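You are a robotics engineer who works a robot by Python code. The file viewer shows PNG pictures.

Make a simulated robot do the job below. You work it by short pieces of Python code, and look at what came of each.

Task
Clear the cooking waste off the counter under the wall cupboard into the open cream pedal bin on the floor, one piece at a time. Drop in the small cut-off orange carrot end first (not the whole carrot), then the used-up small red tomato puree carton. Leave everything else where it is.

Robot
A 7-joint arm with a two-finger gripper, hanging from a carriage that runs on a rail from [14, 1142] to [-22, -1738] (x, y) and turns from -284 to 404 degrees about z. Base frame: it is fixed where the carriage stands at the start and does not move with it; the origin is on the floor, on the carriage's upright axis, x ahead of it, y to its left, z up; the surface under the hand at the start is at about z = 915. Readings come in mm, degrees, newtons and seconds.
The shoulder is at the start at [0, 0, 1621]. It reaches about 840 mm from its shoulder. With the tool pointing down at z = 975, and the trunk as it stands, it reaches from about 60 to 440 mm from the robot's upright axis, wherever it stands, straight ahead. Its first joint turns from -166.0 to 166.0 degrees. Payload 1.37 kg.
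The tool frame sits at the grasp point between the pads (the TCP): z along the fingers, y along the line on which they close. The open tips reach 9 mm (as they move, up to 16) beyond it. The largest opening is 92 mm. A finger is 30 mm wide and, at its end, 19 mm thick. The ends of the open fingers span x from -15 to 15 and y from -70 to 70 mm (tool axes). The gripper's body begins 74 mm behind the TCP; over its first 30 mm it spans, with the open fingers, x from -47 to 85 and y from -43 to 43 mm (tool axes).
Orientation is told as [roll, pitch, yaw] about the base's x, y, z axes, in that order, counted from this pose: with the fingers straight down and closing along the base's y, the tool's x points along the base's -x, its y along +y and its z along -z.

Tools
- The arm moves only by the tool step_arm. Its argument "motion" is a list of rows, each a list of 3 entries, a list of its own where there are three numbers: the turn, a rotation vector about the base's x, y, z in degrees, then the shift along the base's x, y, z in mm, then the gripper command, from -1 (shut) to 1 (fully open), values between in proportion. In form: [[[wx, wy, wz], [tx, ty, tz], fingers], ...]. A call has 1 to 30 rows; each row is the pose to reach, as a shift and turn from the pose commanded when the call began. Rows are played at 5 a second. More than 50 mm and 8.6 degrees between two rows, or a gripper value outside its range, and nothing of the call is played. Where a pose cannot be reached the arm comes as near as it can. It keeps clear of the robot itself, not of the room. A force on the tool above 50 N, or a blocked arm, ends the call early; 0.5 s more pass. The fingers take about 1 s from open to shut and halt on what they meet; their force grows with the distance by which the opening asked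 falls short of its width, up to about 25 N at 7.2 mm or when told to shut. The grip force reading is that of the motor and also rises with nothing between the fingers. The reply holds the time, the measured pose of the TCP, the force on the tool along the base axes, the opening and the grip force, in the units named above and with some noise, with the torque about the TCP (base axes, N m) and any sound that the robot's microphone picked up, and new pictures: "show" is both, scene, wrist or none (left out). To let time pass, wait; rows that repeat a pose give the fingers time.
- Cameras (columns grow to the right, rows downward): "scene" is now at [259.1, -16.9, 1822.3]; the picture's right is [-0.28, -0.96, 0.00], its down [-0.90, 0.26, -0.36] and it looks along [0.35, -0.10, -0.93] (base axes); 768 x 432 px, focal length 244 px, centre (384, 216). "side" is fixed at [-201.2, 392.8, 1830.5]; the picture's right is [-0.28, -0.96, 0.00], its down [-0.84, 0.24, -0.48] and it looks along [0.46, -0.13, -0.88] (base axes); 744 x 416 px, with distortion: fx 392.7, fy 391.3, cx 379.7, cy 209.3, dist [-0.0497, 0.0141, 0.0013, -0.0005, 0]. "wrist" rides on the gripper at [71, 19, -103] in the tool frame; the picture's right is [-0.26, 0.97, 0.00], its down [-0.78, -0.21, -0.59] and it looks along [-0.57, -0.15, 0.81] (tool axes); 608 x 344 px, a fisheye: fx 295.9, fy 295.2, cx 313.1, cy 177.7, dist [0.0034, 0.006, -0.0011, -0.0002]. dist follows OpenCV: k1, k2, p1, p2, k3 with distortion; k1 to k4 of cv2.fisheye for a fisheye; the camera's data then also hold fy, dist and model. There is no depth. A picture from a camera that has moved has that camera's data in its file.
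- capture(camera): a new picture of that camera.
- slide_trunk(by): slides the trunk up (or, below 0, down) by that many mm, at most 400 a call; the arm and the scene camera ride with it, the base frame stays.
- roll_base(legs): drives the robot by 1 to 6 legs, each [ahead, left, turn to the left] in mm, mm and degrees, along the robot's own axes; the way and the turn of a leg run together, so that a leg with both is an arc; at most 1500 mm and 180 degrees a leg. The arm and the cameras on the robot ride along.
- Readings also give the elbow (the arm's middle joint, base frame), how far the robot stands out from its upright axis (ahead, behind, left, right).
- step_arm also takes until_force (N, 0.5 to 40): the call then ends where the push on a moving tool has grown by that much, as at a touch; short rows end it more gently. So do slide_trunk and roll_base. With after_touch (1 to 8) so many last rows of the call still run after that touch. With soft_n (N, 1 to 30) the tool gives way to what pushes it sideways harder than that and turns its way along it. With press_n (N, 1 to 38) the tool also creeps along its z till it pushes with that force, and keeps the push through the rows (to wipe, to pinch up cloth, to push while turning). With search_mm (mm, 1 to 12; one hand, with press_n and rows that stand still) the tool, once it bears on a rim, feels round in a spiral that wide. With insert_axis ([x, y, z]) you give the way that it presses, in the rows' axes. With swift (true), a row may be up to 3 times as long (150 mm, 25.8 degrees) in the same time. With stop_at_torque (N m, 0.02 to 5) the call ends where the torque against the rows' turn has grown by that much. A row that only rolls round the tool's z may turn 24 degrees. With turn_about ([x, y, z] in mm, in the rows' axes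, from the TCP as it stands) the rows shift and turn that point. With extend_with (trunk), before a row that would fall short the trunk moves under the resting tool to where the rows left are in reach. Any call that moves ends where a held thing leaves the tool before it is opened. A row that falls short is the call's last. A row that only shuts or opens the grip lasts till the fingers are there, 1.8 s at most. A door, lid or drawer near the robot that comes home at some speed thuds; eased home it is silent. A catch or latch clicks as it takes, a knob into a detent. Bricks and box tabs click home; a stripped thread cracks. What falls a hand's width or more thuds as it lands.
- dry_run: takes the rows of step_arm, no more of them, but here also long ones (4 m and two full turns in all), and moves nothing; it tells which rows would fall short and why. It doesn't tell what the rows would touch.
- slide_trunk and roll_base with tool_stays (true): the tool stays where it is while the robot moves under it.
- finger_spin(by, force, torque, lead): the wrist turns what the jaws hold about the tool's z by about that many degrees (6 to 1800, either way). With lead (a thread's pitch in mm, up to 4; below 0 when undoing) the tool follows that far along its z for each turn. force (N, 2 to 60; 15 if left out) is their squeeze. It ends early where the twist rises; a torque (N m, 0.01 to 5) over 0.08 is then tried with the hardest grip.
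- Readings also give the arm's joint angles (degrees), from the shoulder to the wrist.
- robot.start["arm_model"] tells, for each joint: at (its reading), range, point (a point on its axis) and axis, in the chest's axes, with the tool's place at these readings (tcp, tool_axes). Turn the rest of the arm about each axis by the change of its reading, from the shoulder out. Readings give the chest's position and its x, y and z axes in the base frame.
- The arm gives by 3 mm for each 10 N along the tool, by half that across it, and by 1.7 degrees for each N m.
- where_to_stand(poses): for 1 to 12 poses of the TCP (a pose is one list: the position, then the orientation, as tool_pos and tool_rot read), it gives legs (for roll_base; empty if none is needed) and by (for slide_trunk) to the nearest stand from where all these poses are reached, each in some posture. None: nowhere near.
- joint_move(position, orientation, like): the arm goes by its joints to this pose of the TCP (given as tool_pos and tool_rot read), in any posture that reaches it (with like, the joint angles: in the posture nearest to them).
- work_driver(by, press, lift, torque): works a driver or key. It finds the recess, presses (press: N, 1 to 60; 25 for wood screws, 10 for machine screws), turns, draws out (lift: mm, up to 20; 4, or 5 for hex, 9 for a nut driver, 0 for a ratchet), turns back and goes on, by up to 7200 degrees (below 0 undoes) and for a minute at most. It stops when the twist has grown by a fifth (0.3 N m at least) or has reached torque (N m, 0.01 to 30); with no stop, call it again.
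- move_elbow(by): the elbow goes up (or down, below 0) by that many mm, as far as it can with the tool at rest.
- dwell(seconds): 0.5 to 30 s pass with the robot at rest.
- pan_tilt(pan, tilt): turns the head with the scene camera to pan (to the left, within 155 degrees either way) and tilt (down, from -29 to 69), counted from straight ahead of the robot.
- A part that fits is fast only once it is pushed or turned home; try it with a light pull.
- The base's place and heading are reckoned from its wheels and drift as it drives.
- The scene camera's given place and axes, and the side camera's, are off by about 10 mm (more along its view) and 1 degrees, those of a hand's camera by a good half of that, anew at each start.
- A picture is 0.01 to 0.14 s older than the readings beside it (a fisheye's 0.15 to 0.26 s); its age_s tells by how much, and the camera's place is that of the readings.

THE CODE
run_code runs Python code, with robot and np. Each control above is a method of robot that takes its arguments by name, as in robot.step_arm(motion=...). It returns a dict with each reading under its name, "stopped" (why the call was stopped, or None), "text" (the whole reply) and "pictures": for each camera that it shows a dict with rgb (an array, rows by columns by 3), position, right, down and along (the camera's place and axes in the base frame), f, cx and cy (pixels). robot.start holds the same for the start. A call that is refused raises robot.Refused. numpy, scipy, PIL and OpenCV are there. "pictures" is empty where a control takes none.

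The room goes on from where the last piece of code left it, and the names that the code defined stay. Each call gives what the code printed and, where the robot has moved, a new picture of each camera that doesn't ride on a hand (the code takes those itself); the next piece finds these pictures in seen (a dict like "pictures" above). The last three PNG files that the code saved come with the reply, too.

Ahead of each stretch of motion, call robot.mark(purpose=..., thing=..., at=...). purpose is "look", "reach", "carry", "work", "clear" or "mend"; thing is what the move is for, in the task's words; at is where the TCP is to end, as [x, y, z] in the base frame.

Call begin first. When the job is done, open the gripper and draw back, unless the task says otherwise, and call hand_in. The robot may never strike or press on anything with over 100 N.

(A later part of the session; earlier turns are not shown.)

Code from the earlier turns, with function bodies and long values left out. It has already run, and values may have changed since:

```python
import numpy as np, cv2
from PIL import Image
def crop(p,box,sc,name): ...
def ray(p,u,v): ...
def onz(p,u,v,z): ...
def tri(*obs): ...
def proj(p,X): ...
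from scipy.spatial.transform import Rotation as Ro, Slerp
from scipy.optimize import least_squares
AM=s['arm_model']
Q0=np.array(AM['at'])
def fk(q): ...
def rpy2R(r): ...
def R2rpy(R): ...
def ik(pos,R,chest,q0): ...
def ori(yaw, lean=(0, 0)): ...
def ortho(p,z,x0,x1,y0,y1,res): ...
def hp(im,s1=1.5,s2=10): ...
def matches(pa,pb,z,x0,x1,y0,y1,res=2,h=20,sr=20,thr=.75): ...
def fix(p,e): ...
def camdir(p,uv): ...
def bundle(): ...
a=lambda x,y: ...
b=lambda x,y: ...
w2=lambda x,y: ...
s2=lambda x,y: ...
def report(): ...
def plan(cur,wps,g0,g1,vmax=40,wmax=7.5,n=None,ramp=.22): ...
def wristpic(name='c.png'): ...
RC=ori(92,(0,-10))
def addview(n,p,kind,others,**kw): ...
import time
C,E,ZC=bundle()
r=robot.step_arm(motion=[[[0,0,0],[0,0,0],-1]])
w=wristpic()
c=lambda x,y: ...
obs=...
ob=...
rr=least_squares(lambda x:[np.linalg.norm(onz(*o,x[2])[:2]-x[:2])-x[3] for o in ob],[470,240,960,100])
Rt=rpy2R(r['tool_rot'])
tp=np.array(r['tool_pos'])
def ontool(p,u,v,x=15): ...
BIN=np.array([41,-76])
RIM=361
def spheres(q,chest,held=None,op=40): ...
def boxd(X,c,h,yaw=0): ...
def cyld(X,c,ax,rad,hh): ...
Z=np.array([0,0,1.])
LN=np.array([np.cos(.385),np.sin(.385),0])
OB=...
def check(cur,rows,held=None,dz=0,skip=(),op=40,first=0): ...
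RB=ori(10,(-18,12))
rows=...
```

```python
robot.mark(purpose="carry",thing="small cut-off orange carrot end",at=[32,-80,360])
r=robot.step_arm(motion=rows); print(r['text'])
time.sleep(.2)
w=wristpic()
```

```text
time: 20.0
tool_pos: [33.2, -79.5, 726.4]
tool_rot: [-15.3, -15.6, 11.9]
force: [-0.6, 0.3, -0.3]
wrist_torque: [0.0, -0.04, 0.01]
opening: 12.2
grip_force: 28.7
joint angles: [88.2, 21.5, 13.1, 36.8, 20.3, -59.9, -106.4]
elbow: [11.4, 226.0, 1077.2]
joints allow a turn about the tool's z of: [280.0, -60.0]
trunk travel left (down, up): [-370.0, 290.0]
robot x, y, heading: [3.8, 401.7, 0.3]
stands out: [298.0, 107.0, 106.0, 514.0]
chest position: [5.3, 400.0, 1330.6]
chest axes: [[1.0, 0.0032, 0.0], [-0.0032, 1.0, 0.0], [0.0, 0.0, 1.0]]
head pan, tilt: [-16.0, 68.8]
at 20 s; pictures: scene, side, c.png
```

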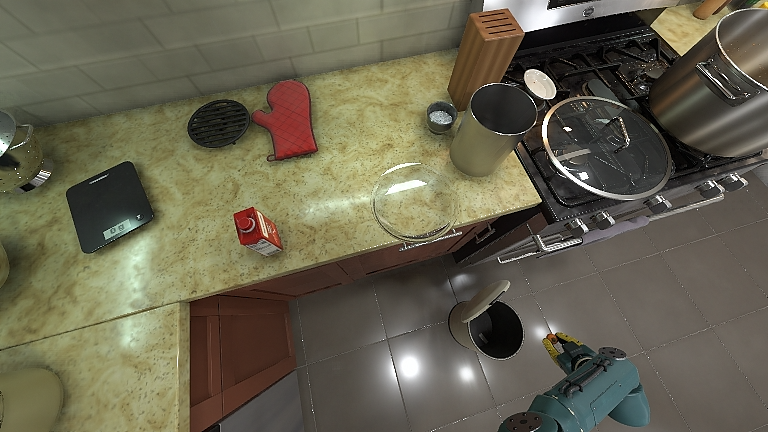

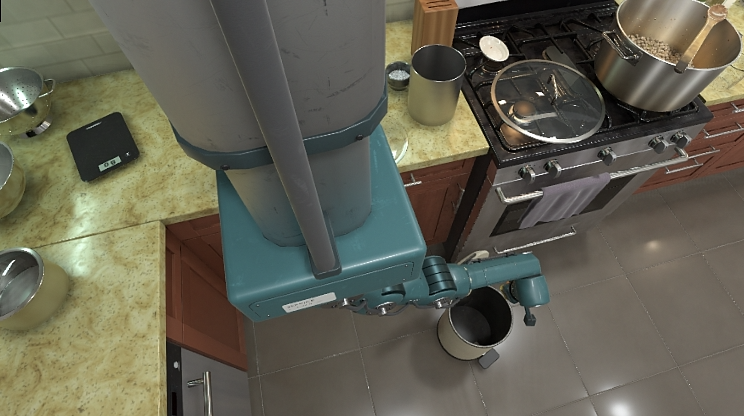

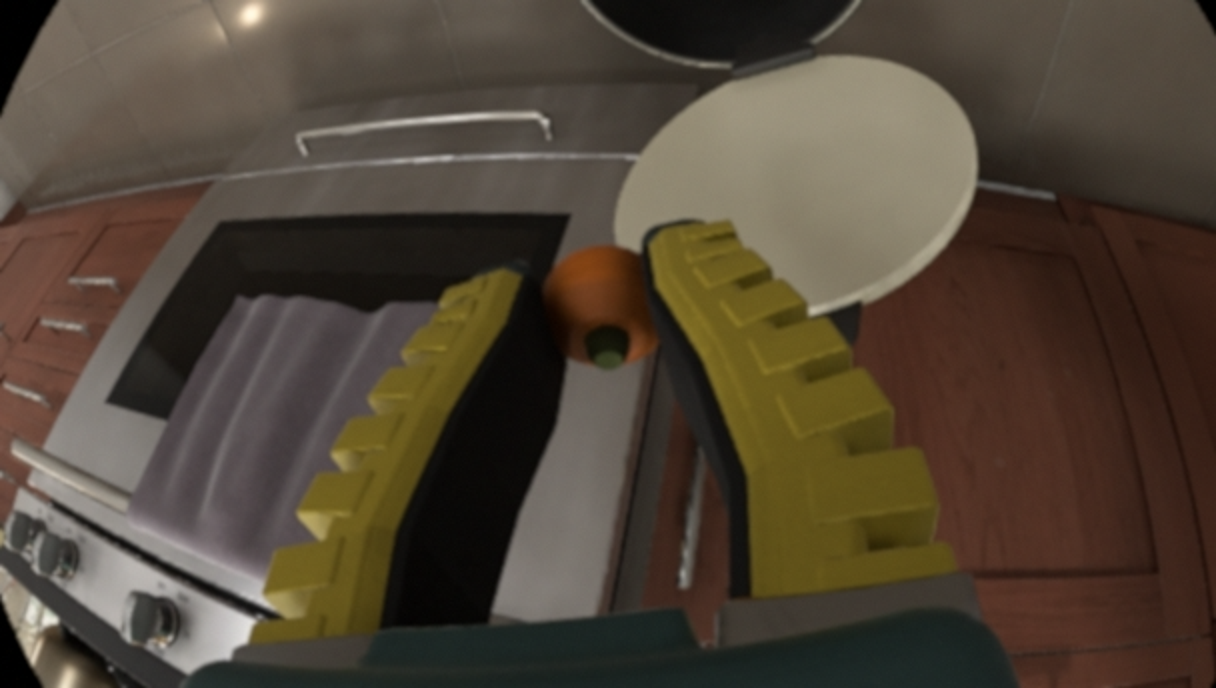

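```python
sc5raw=seen['scene']
def overlay(p,name,sc_=2):
    im=np.array(Image.fromarray(p['rgb']).resize((p['rgb'].shape[1]*sc_,p['rgb'].shape[0]*sc_),Image.BICUBIC))
    th=np.linspace(0,2*np.pi,60)
    rim=np.c_[BIN[0]+119*np.cos(th),BIN[1]+119*np.sin(th),np.full(60,RIM)]
    lid=np.array([172,-23,490])+124*(np.outer(np.cos(th),np.cross(Z,LN))+np.outer(np.sin(th),Z))
    for X,col in((rim,(255,0,255)),(lid,(0,255,255))):
        for u,v in (proj(p,X)+.5)*sc_: cv2.circle(im,(int(u),int(v)),2,col,-1)
    Image.fromarray(im).save(name)
overlay(w,'c.png')
check(r,[[[0,0,0],[0,0,0],-1]],dz=-365)
crop(sc5raw,(222,195,296,265),12,'a.png')
```

```text
1 rows, max step 0.0 ik err 0.0 q [  87.9   20.6   13.9   37.6   20.2  -60.6 -105.9]
{'carton': (443, 'upper', 'trunk'), 'bowl': (294, 'elbow', 'trunk'), 'pot': (425, 'wristcap', 0), 'counter': (284, 'wristcap', 'trunk'), 'stove': (182, 'wristcap', 'trunk'), 'lid': (55, 'fore', 'trunk'), 'rim': (55, 'finger', 'trunk')}
at 20 s; pictures: c.png, a.png
```

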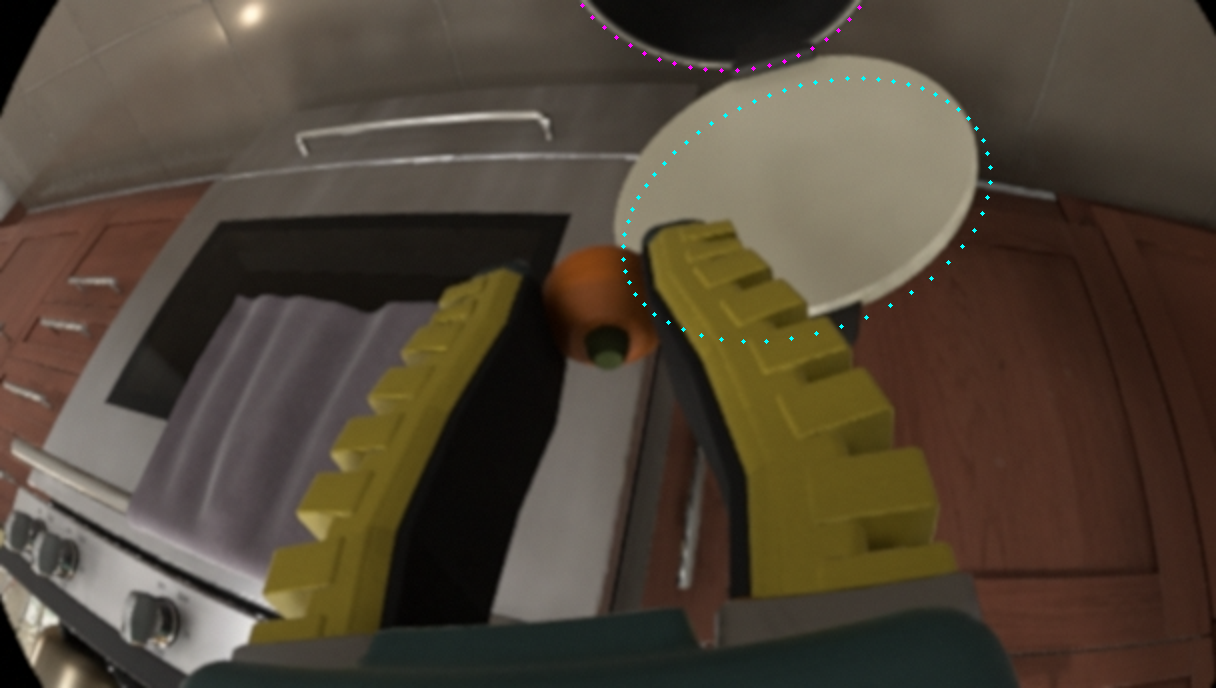

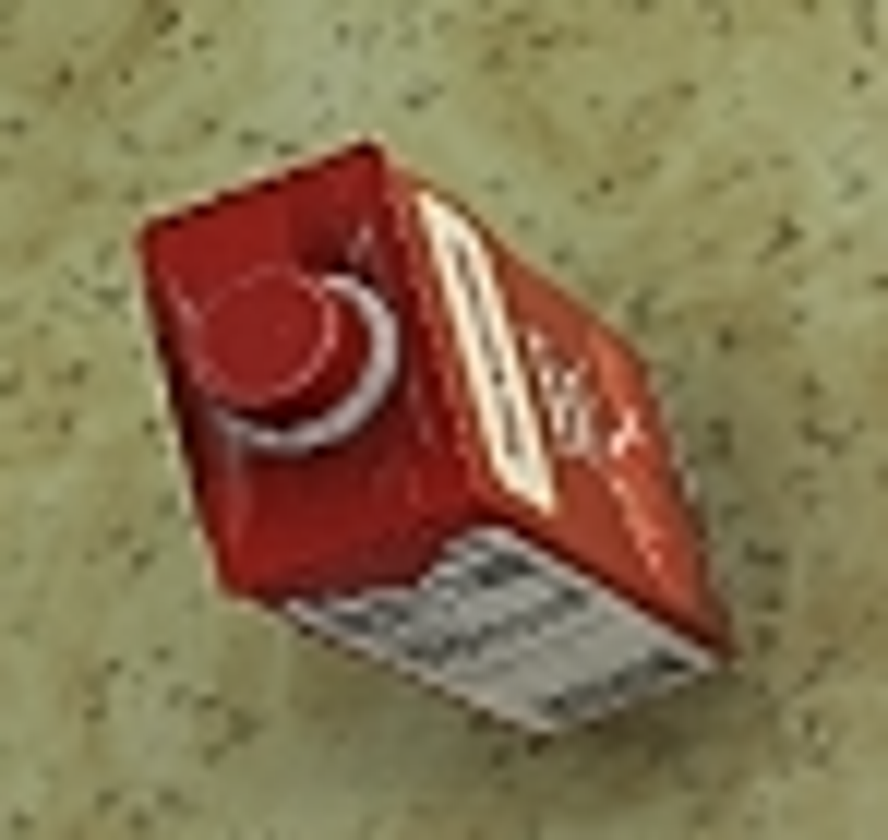

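```python
robot.mark(purpose="carry",thing="small cut-off orange carrot end",at=[32,-80,360])
r=robot.slide_trunk(by=-365); print(r['text'])
time.sleep(.2)
w=wristpic();overlay(w,'c.png')
```

```text
time: 25.0
tool_pos: [32.0, -78.9, 362.2]
tool_rot: [-15.3, -15.6, 11.9]
force: [-0.7, -0.2, 0.6]
wrist_torque: [0.0, 0.01, -0.01]
opening: 12.2
grip_force: 28.3
joint angles: [88.2, 22.1, 11.8, 37.6, 20.4, -60.1, -106.4]
elbow: [14.6, 227.0, 714.5]
trunk travel left (down, up): [-6.0, 654.0]
robot x, y, heading: [3.8, 401.7, 0.3]
stands out: [298.0, 108.0, 106.0, 514.0]
chest position: [5.0, 401.9, 968.4]
chest axes: [[1.0, 0.0032, 0.0], [-0.0032, 1.0, 0.0001], [0.0, -0.0001, 1.0]]
head pan, tilt: [-16.0, 68.8]
at 25 s; pictures: scene, side, c.png
```

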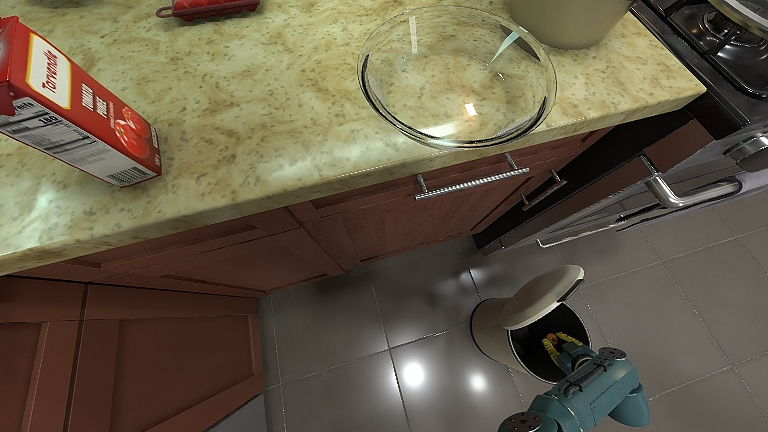

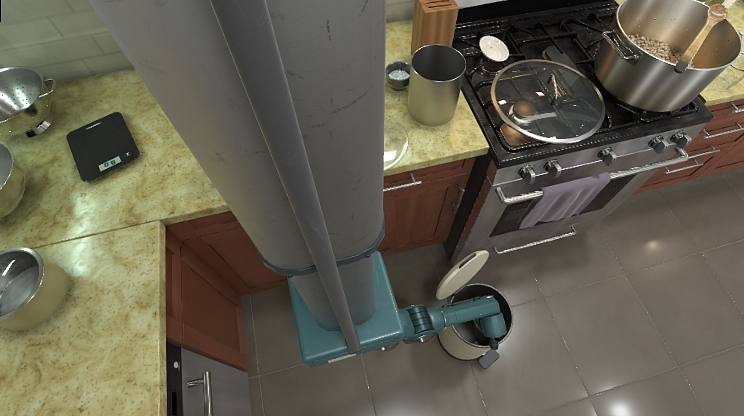

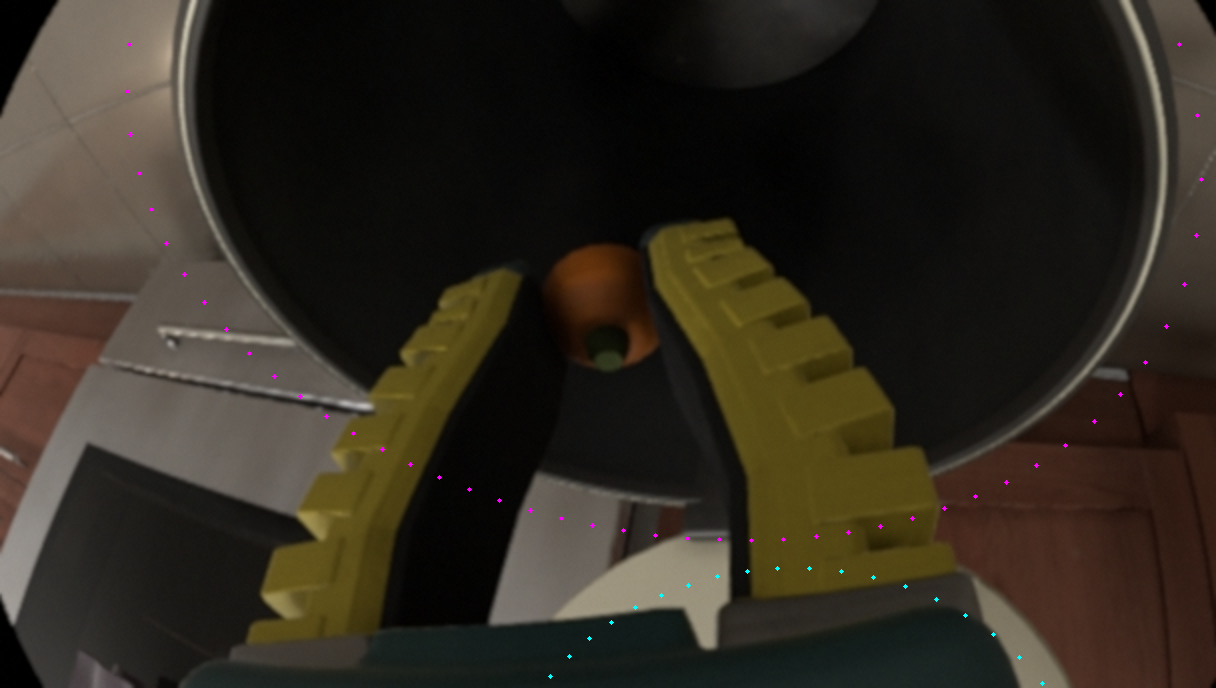

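```python
ob=[(w,u/2-.5,v/2-.5) for u,v in [(183,80),(207,220),(300,340),(600,490),(1000,440),(1130,300),(1162,160),(1130,10)]]
rr=least_squares(lambda x:[np.linalg.norm(onz(*o,x[2])[:2]-x[:2])-x[3] for o in ob+obs],[45,-80,320,122]);print('rim',rr.x)
robot.mark(purpose="clear",thing="small cut-off orange carrot end",at=[32,-80,725])
r=robot.step_arm(motion=[[[0,0,0],[0,0,0],.7]]); print(r['text'])
time.sleep(.3)
w=wristpic()
```

```text
rim [ 42.9 -76.6 344.8 120.1]
time: 25.9
tool_pos: [30.4, -79.5, 360.5]
tool_rot: [-15.3, -15.6, 11.9]
force: [0.1, 0.5, -0.6]
mean force: [0.22, 0.4, -0.14]
wrist_torque: [0.0, 0.03, -0.02]
opening: 78.2
grip_force: 0.7
joint angles: [88.2, 22.2, 11.7, 37.4, 20.4, -59.9, -106.5]
elbow: [14.6, 227.0, 714.5]
joints allow a turn about the tool's z of: [280.0, -60.0]
trunk travel left (down, up): [-6.0, 654.0]
robot x, y, heading: [3.8, 401.7, 0.3]
stands out: [298.0, 108.0, 106.0, 542.0]
chest position: [5.0, 401.7, 968.3]
chest axes: [[1.0, 0.0032, 0.0], [-0.0032, 1.0, 0.0], [0.0, 0.0, 1.0]]
head pan, tilt: [-16.0, 68.8]
heard: thud
at 26 s; pictures: scene, side, c.png
```

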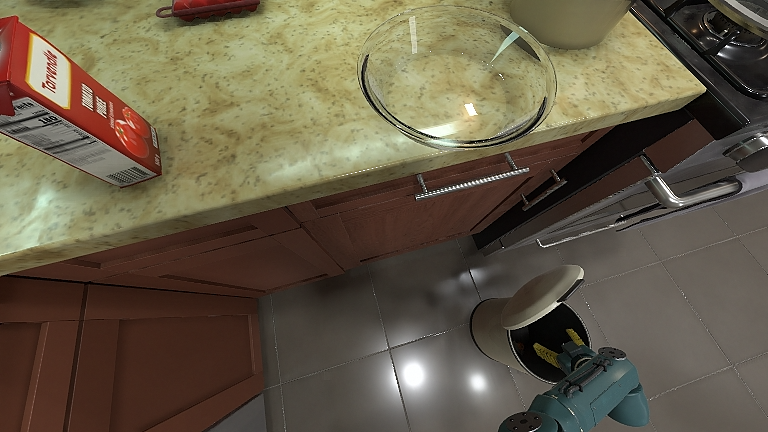

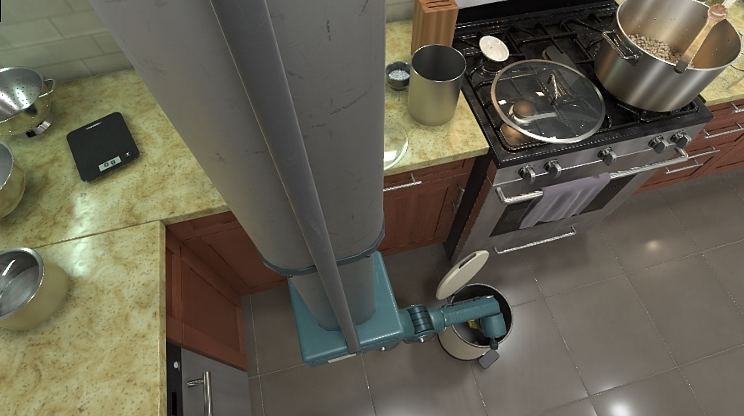

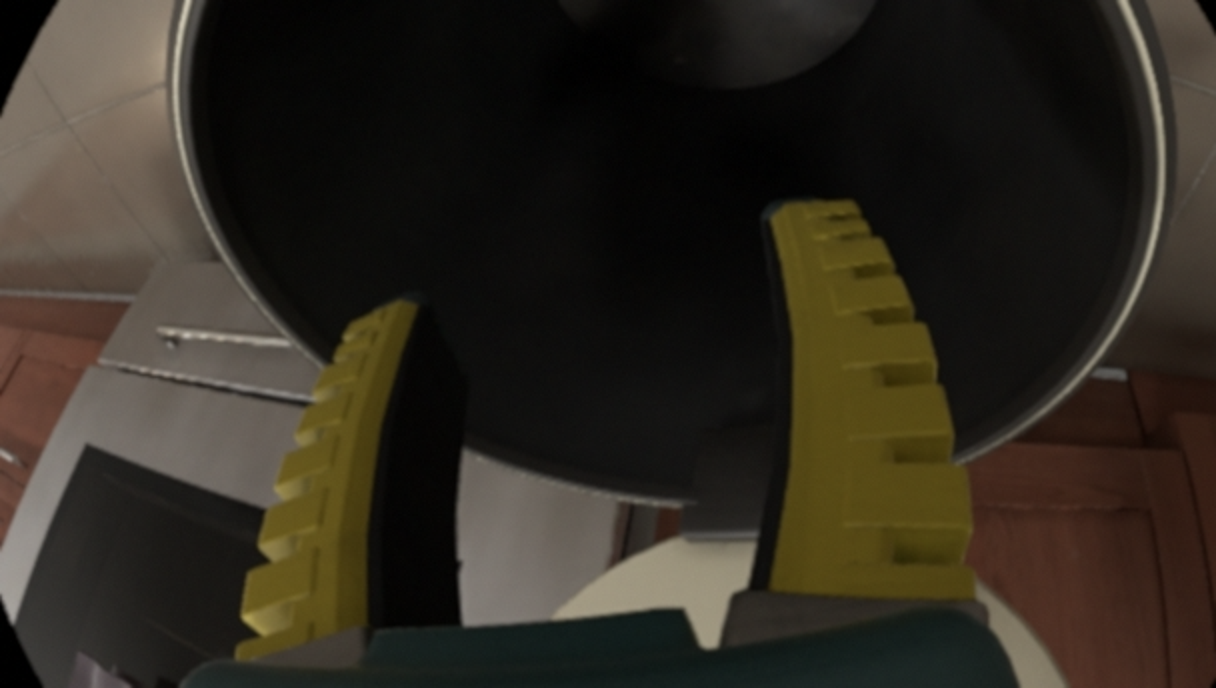

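```python
BIN=np.array([43,-76.5]);RIM=346
robot.mark(purpose="clear",thing="small cut-off orange carrot end",at=[32,-80,760])
r=robot.slide_trunk(by=400); print(r['text'])
p=robot.capture(camera='side')['pictures']['side'];p2=robot.capture(camera='scene')['pictures']['scene']
def bright(p,box,k,name):
    im=(255*(p['rgb']/255.)**.6).astype(np.uint8);crop({'rgb':im},box,k,name)
bright(p,(425,250,535,375),7,'a.png');bright(p2,(435,270,535,370),8,'b.png')
s5=lambda x,y:(fix(sc5raw,E['scene']),222+x/12-.5,195+y/12-.5)
w3=lambda x,y:(C['wr3'],270+x/8-.5,y/8-.5)
cs_=[tri(s5(375,138),w3(495,535)),tri(s5(135,232),w3(575,750)),tri(s5(225,590),w3(1003,610)),tri(s5(480,500),w3(945,388))]
print(cs_,tri(s5(265,337),w3(772,612)))
cc=np.array([x[0] for x in cs_]);d=cc[0]+cc[1]-cc[2]-cc[3];print(cc.mean(0),np.degrees(np.arctan2(d[1],d[0])))
```

```text
time: 31.2
tool_pos: [32.5, -78.8, 759.1]
tool_rot: [-15.3, -15.6, 11.9]
force: [0.4, -0.4, 0.1]
wrist_torque: [-0.01, 0.01, -0.01]
opening: 78.2
grip_force: 1.0
joint angles: [88.2, 21.6, 13.3, 36.3, 20.4, -59.8, -106.5]
elbow: [14.0, 225.6, 1113.9]
trunk travel left (down, up): [-406.0, 254.0]
robot x, y, heading: [3.8, 401.7, 0.3]
stands out: [298.0, 107.0, 106.0, 542.0]
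chest position: [4.6, 400.4, 1366.7]
chest axes: [[1.0, 0.0032, 0.0], [-0.0032, 1.0, 0.0], [0.0, 0.0, 1.0]]
head pan, tilt: [-16.0, 68.8]
[(array([ 536.7,  587. , 1038.8]), [0.1, 0.1]), (array([ 532.1,  629.9, 1035.7]), [0.2, 0.2]), (array([ 460.3,  618. , 1040. ]), [0.7, 0.7]), (array([ 465.1,  577.8, 1037.9]), [0.3, 0.3])] (array([ 498.6,  603.7, 1050.6]), [0.3, 0.3])
[ 498.6  603.2 1038.1] 8.370487178369217
at 31 s; pictures: scene, side, a.png, b.png
```

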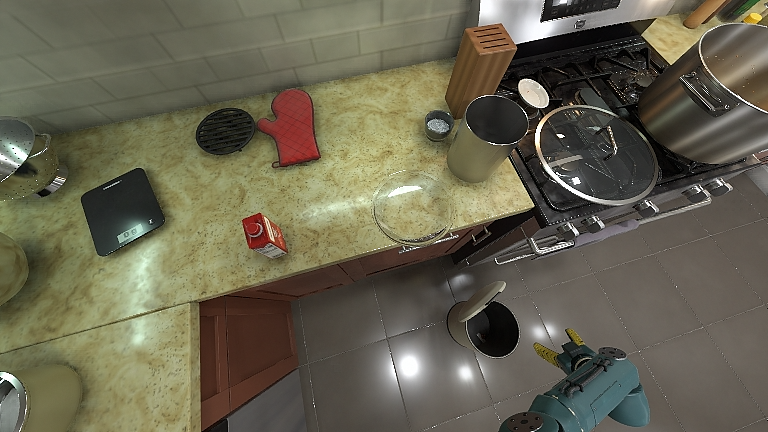

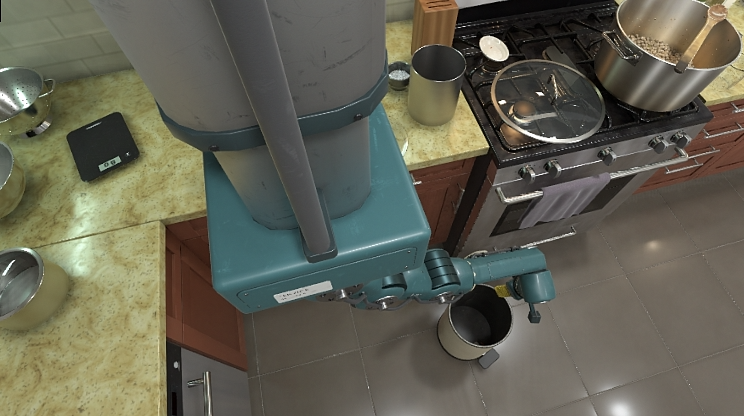

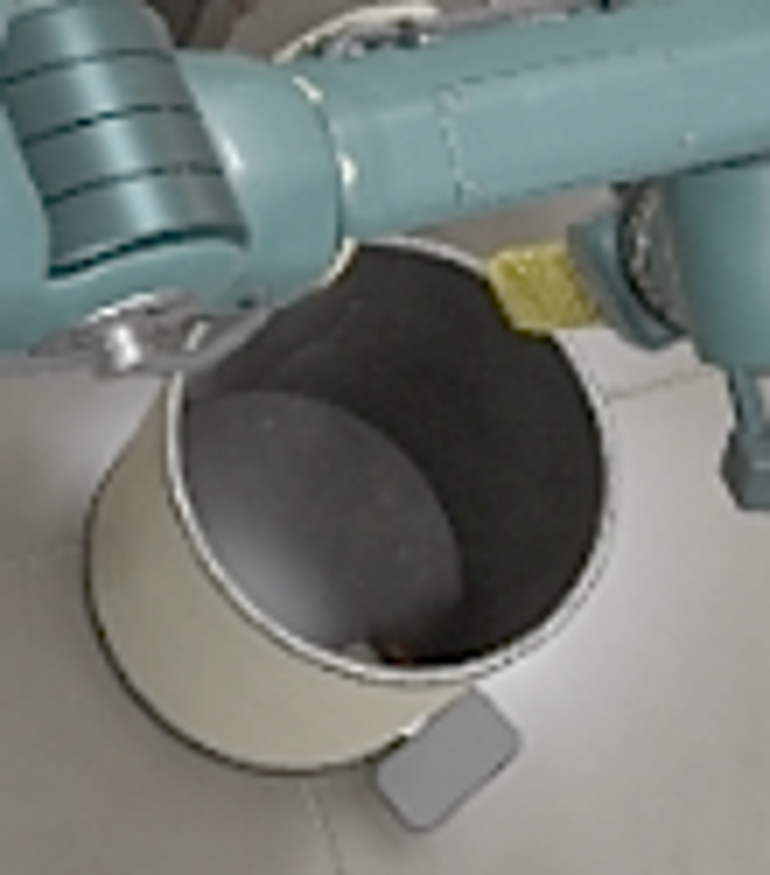

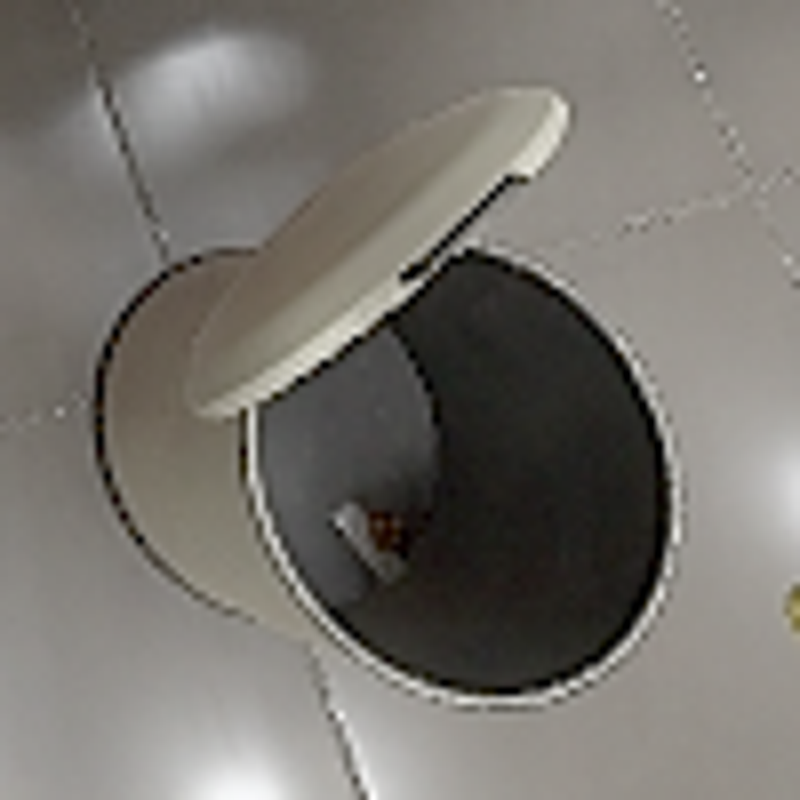

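```python
RK=rpy2R([0,-10,8.4]);GK=np.array([499,603.2,1006]);PK=GK-RK[:,2]*92
rows=plan(r,[([130,-5,900],ori(10,(-17,10))),([265,150,1030],ori(10,(-16,6))),([385,375,1100],ori(9,(-14,1))),(PK,RK)],.7,1,vmax=45,ramp=.17)
print(PK);check(r,rows,op=92)
print(np.array([x[1] for x in rows])[-10:]+r['tool_pos'])
print(robot.dry_run(motion=rows)['text'])
```

```text
[ 483.2  600.9 1096.6]
26 rows, max step 44.0 ik err 0.0 q [ -31.1   15.8   61.5   38.6   -4.  -106.6   21.2]
{'carton': (28, 'finger', 22), 'bowl': (101, 'finger', 13), 'pot': (240, 'finger', 13), 'counter': (145, 'finger', 12), 'stove': (115, 'finger', 7), 'lid': (163, 'finger', 0), 'rim': (390, 'finger', 0)}
[[ 364.2  330.1 1093.3]
 [ 382.4  369.2 1099.3]
 [ 400.1  408.6 1102.8]
 [ 417.7  448.3 1104.1]
 [ 435.   488.2 1103.6]
 [ 452.3  528.2 1101.7]
 [ 465.8  560.  1099.7]
 [ 475.5  582.7 1098. ]
 [ 481.3  596.3 1097. ]
 [ 483.2  600.9 1096.6]]
every row is in reach
at 31 s; pictures: scene, side
```

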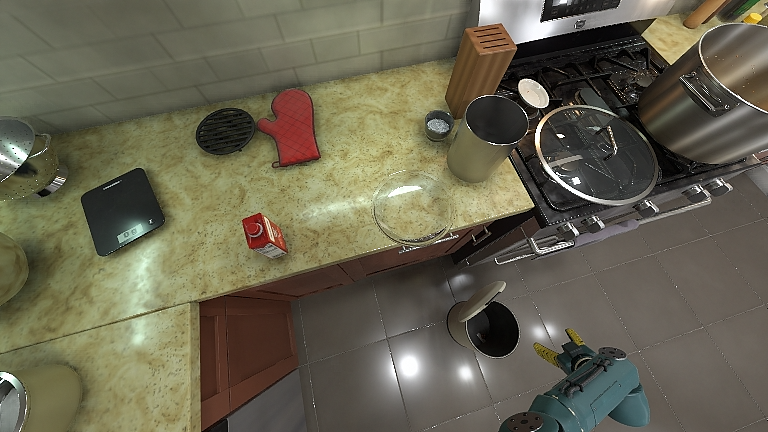

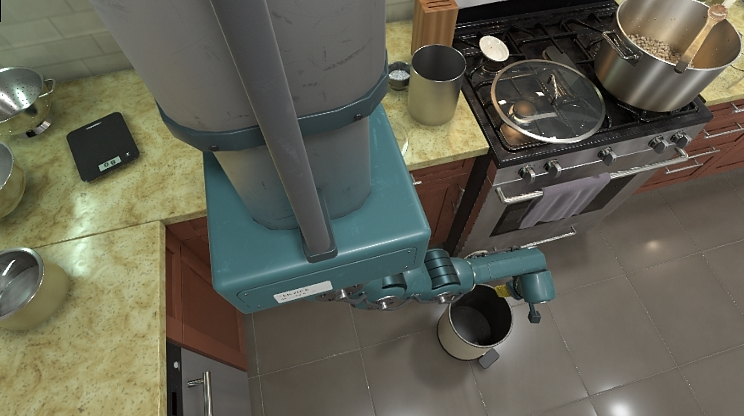

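```python
for x in rows: x[2]=.7
robot.mark(purpose="reach",thing="used-up small red tomato puree carton",at=GK.tolist())
r=robot.step_arm(motion=rows); print(r['text'])
time.sleep(.25)
w=wristpic()
print(proj(w,np.r_[cc,[[498.6,603.7,1050.6]]])*2)
```

```text
time: 37.1
tool_pos: [482.5, 599.4, 1096.9]
tool_rot: [-0.2, -10.1, 8.7]
force: [-0.2, 0.0, 1.0]
wrist_torque: [0.01, 0.01, -0.01]
opening: 78.2
grip_force: 0.7
joint angles: [-30.8, 16.1, 59.0, 42.4, -4.2, -108.1, 20.7]
elbow: [178.9, 503.2, 1210.2]
joints allow a turn about the tool's z of: [150.0, -190.0]
trunk travel left (down, up): [-405.0, 255.0]
robot x, y, heading: [3.8, 401.7, 0.3]
stands out: [511.0, 94.0, 292.0, 125.0]
chest position: [4.6, 400.5, 1366.7]
chest axes: [[1.0, 0.0032, 0.0], [-0.0032, 1.0, 0.0], [0.0, 0.0, 1.0]]
head pan, tilt: [-16.0, 68.8]
[[583.6 331.6]
 [706.5 301.4]
 [654.9 113.9]
 [508.5 147.5]
 [619.6 258.5]]
at 37 s; pictures: scene, side, c.png
```

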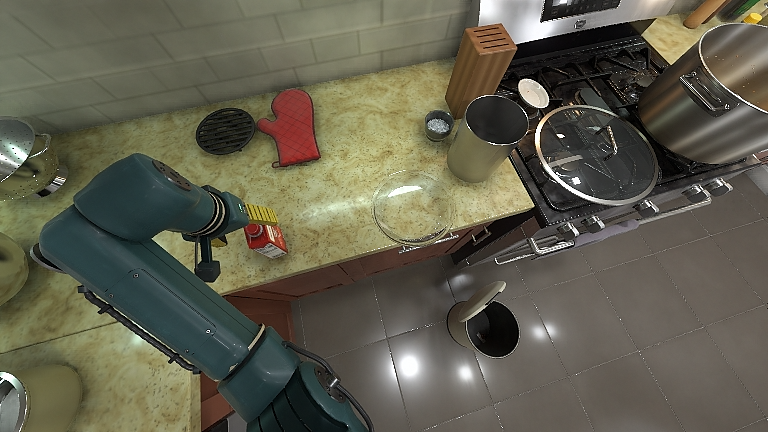

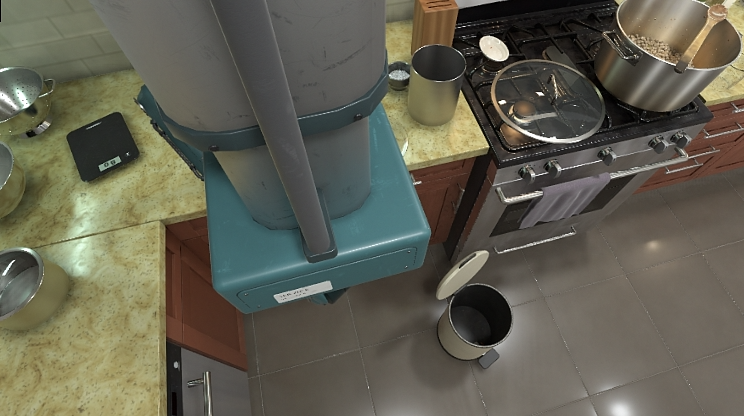

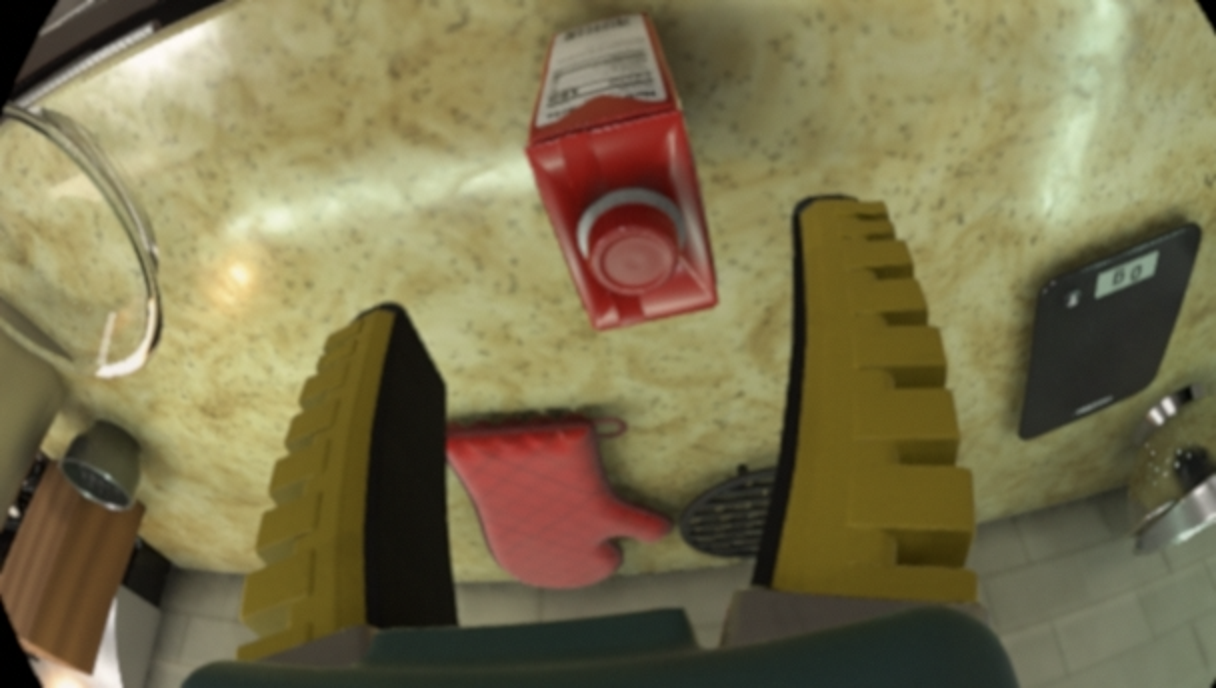

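```python
GK=np.array([499,605,1006])
robot.mark(purpose="reach",thing="used-up small red tomato puree carton",at=GK.tolist())
rows=plan(r,[(GK,RK)],.7,.7,n=6,ramp=.35)
rows+=[[rows[-1][0],rows[-1][1],-.45]]
r=robot.step_arm(motion=rows); print(r['text'])
time.sleep(.25)
w=wristpic()
```

```text
time: 39.3
tool_pos: [500.2, 606.7, 1009.3]
tool_rot: [-0.1, -9.8, 8.2]
force: [-0.8, 1.4, 2.1]
wrist_torque: [-0.04, -0.02, 0.02]
opening: 41.9
grip_force: 27.2
joint angles: [-30.4, 18.1, 48.6, 37.2, -3.8, -94.8, 21.7]
elbow: [181.3, 501.5, 1187.2]
joints allow a turn about the tool's z of: [150.0, -190.0]
trunk travel left (down, up): [-405.0, 255.0]
robot x, y, heading: [3.8, 401.7, 0.3]
stands out: [529.0, 94.0, 296.0, 125.0]
chest position: [4.6, 400.5, 1366.7]
chest axes: [[1.0, 0.0032, 0.0], [-0.0032, 1.0, 0.0], [0.0, 0.0, 1.0]]
head pan, tilt: [-16.0, 68.8]
at 39 s; pictures: scene, side, c.png
```

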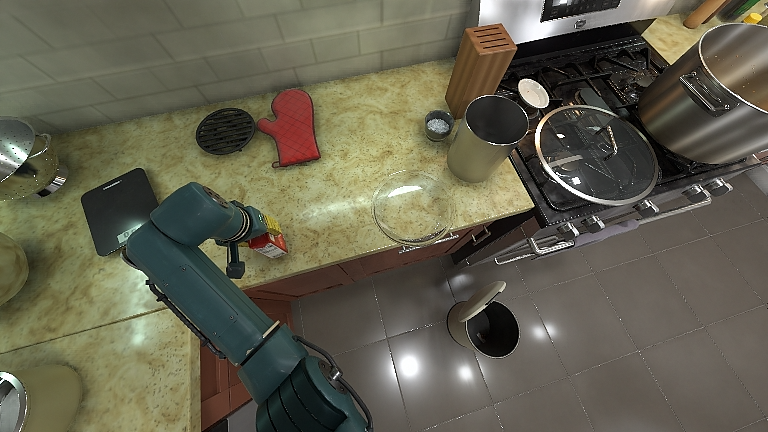

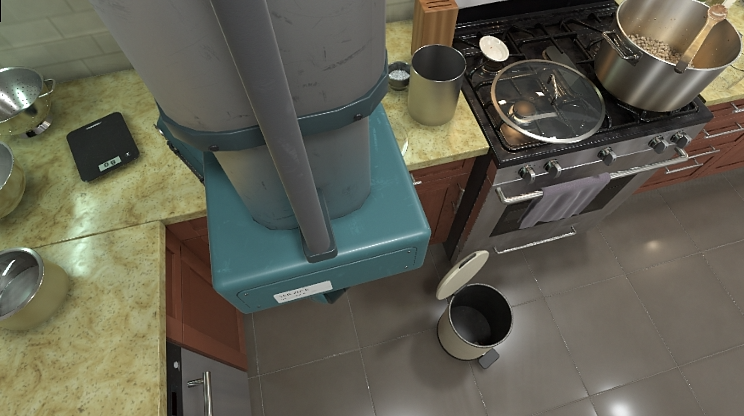

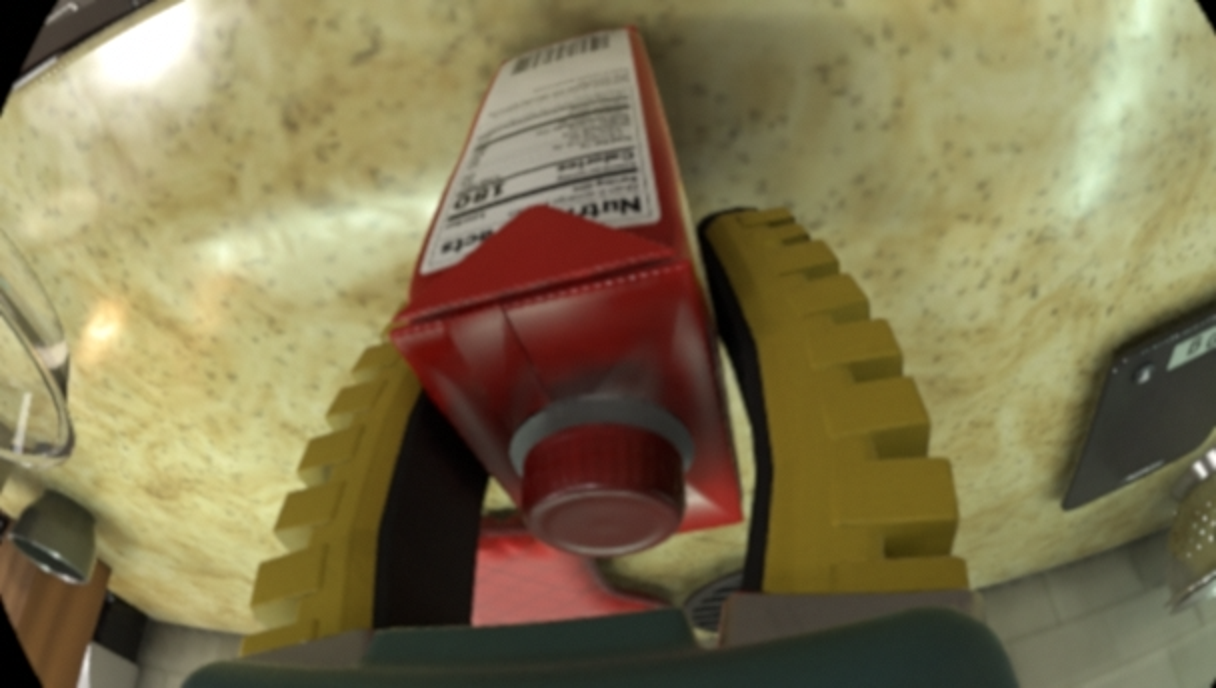

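```python
Rt=rpy2R(r['tool_rot'])
Rz=Ro.from_euler('z',8.4,degrees=True).as_matrix()
held=[(Rt.T@Rz@np.array([sx*36,sy*22,z]),2) for sx in(-1,1) for sy in(-1,1) for z in(-93,-60,-30,0,30)]
rows=plan(r,[([490,594,1052],RK),([425,480,1095],ori(9,(-12,0))),([335,300,1090],ori(9,(-15,3))),([235,135,1020],ori(10,(-16,6))),([115,5,895],ori(10,(-17,10))),([33,-72,757],RB)],-.45,-.45,vmax=44,ramp=.17)
check(r,rows,held=held,dz=-400,skip=('carton',),op=78,first=3)
print(np.array([x[1] for x in rows])[:8]+r['tool_pos'])
print(robot.dry_run(motion=rows)['text'])
```

```text
27 rows, max step 49.0 ik err 0.0 q [  87.8   17.3   22.1   30.    20.6  -58.  -107.1]
{'bowl': (28, 'held', 11), 'pot': (252, 'held', 13), 'counter': (60, 'held', 3), 'stove': (134, 'held', 19), 'lid': (53, 'wristcap', 'trunk'), 'rim': (35, 'finger', 'trunk')}
[[ 499.3  605.7 1014.1]
 [ 496.5  602.5 1028.4]
 [ 490.8  595.1 1049.9]
 [ 479.1  576.9 1071.6]
 [ 459.   542.4 1087. ]
 [ 435.7  500.2 1093.5]
 [ 413.2  457.3 1096.4]
 [ 392.6  416.4 1098.2]]
every row is in reach
at 39 s; pictures: scene, side
```

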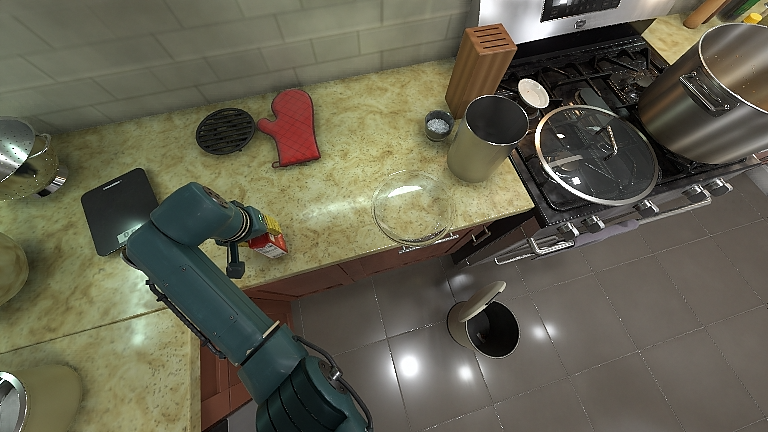

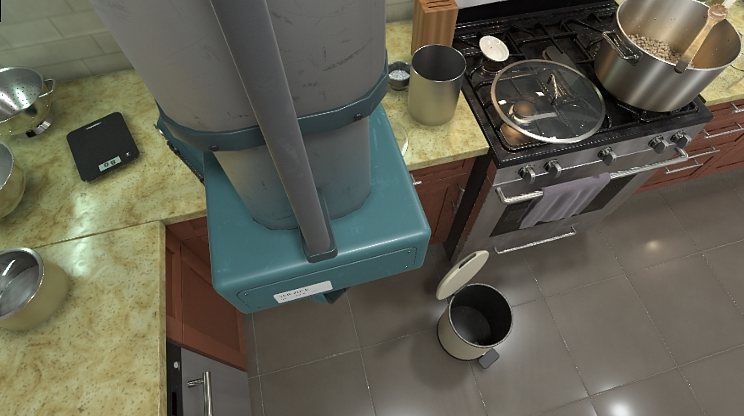

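```python
rows=plan(r,[([490,595,1054],RK),([418,485,1105],ori(9,(-12,0))),([318,305,1105],ori(9,(-15,3))),([222,140,1035],ori(10,(-16,6))),([112,8,900],ori(10,(-17,10))),([33,-73,757],RB)],-.45,-.45,vmax=44,ramp=.17,n=28)
check(r,rows,held=held,dz=-400,skip=('carton',),op=78,first=3)
t=robot.dry_run(motion=rows)['text'];print(t)
if t.startswith('every row is in reach'):
    robot.mark(purpose="carry",thing="used-up small red tomato puree carton",at=[33,-73,360])
    r=robot.step_arm(motion=rows); print(r['text'])
    time.sleep(.2); w=wristpic(); overlay(w,'c.png')
```

```text
28 rows, max step 48.0 ik err 0.0 q [  87.8   17.5   23.8   27.1   20.9  -57.1 -107.5]
{'bowl': (49, 'held', 12), 'pot': (268, 'held', 14), 'counter': (60, 'held', 3), 'stove': (138, 'held', 20), 'lid': (54, 'wristcap', 'trunk'), 'rim': (36, 'finger', 'trunk')}
every row is in reach
time: 41.5
tool_pos: [382.5, 421.6, 1109.6]
tool_rot: [-2.7, -12.9, 9.7]
force: [0.3, 0.0, 0.5]
wrist_torque: [-0.03, 0.04, -0.03]
opening: 26.4
grip_force: 2.9
joint angles: [-14.3, -28.8, 84.5, 72.5, -4.2, -115.6, 2.9]
elbow: [76.2, 420.7, 1169.8]
joints allow a turn about the tool's z of: [170.0, -170.0]
trunk travel left (down, up): [-405.0, 255.0]
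robot x, y, heading: [3.8, 401.7, 0.3]
stands out: [405.0, 150.0, 122.0, 125.0]
chest position: [4.6, 400.6, 1366.7]
chest axes: [[1.0, 0.0032, 0.0001], [-0.0032, 1.0, 0.0001], [-0.0001, -0.0001, 1.0]]
head pan, tilt: [-16.0, 68.8]
stopped in row 9: the held thing left the tool; the commanded pose is now the measured one
at 41 s; pictures: scene, side, c.png
```

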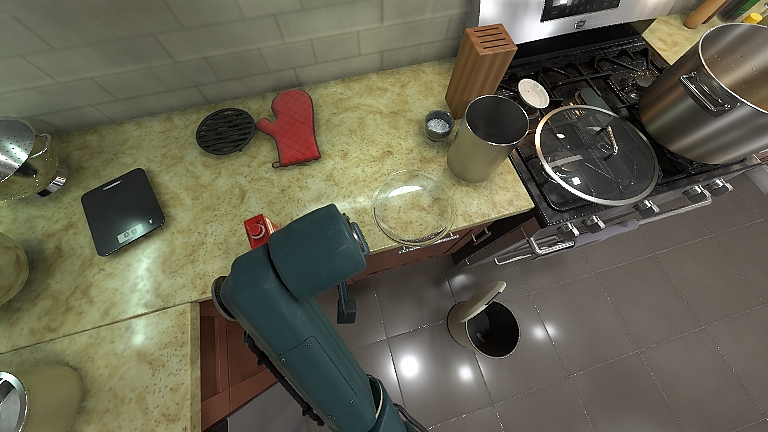

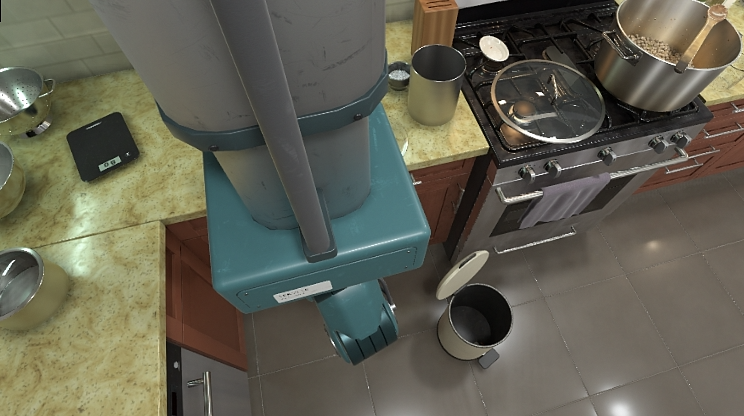

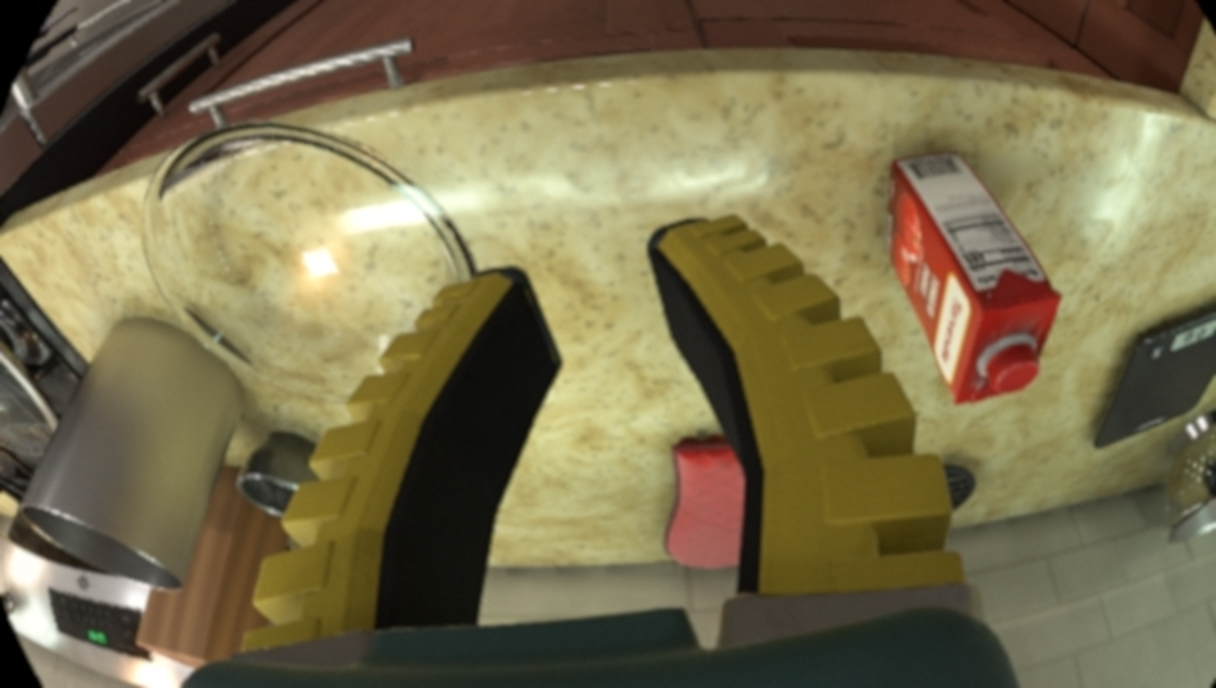

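```python
q=robot.capture(camera='wrist'); print(q['text'])
w6=fix(q['pictures']['wrist'],E['wrist']); s6=fix(robot.capture(camera='scene')['pictures']['scene'],E['scene'])
crop(w6,(425,65,555,215),7,'a.png'); 
A=Image.fromarray(p2['rgb']).crop((232,200,296,265)).resize((640,650),Image.BICUBIC);B=Image.fromarray(s6['rgb']).crop((232,200,296,265)).resize((640,650),Image.BICUBIC)
Image.fromarray(np.hstack([A,B])).save('b.png')
```

```text
taken
at 41 s; pictures: a.png, b.png
```

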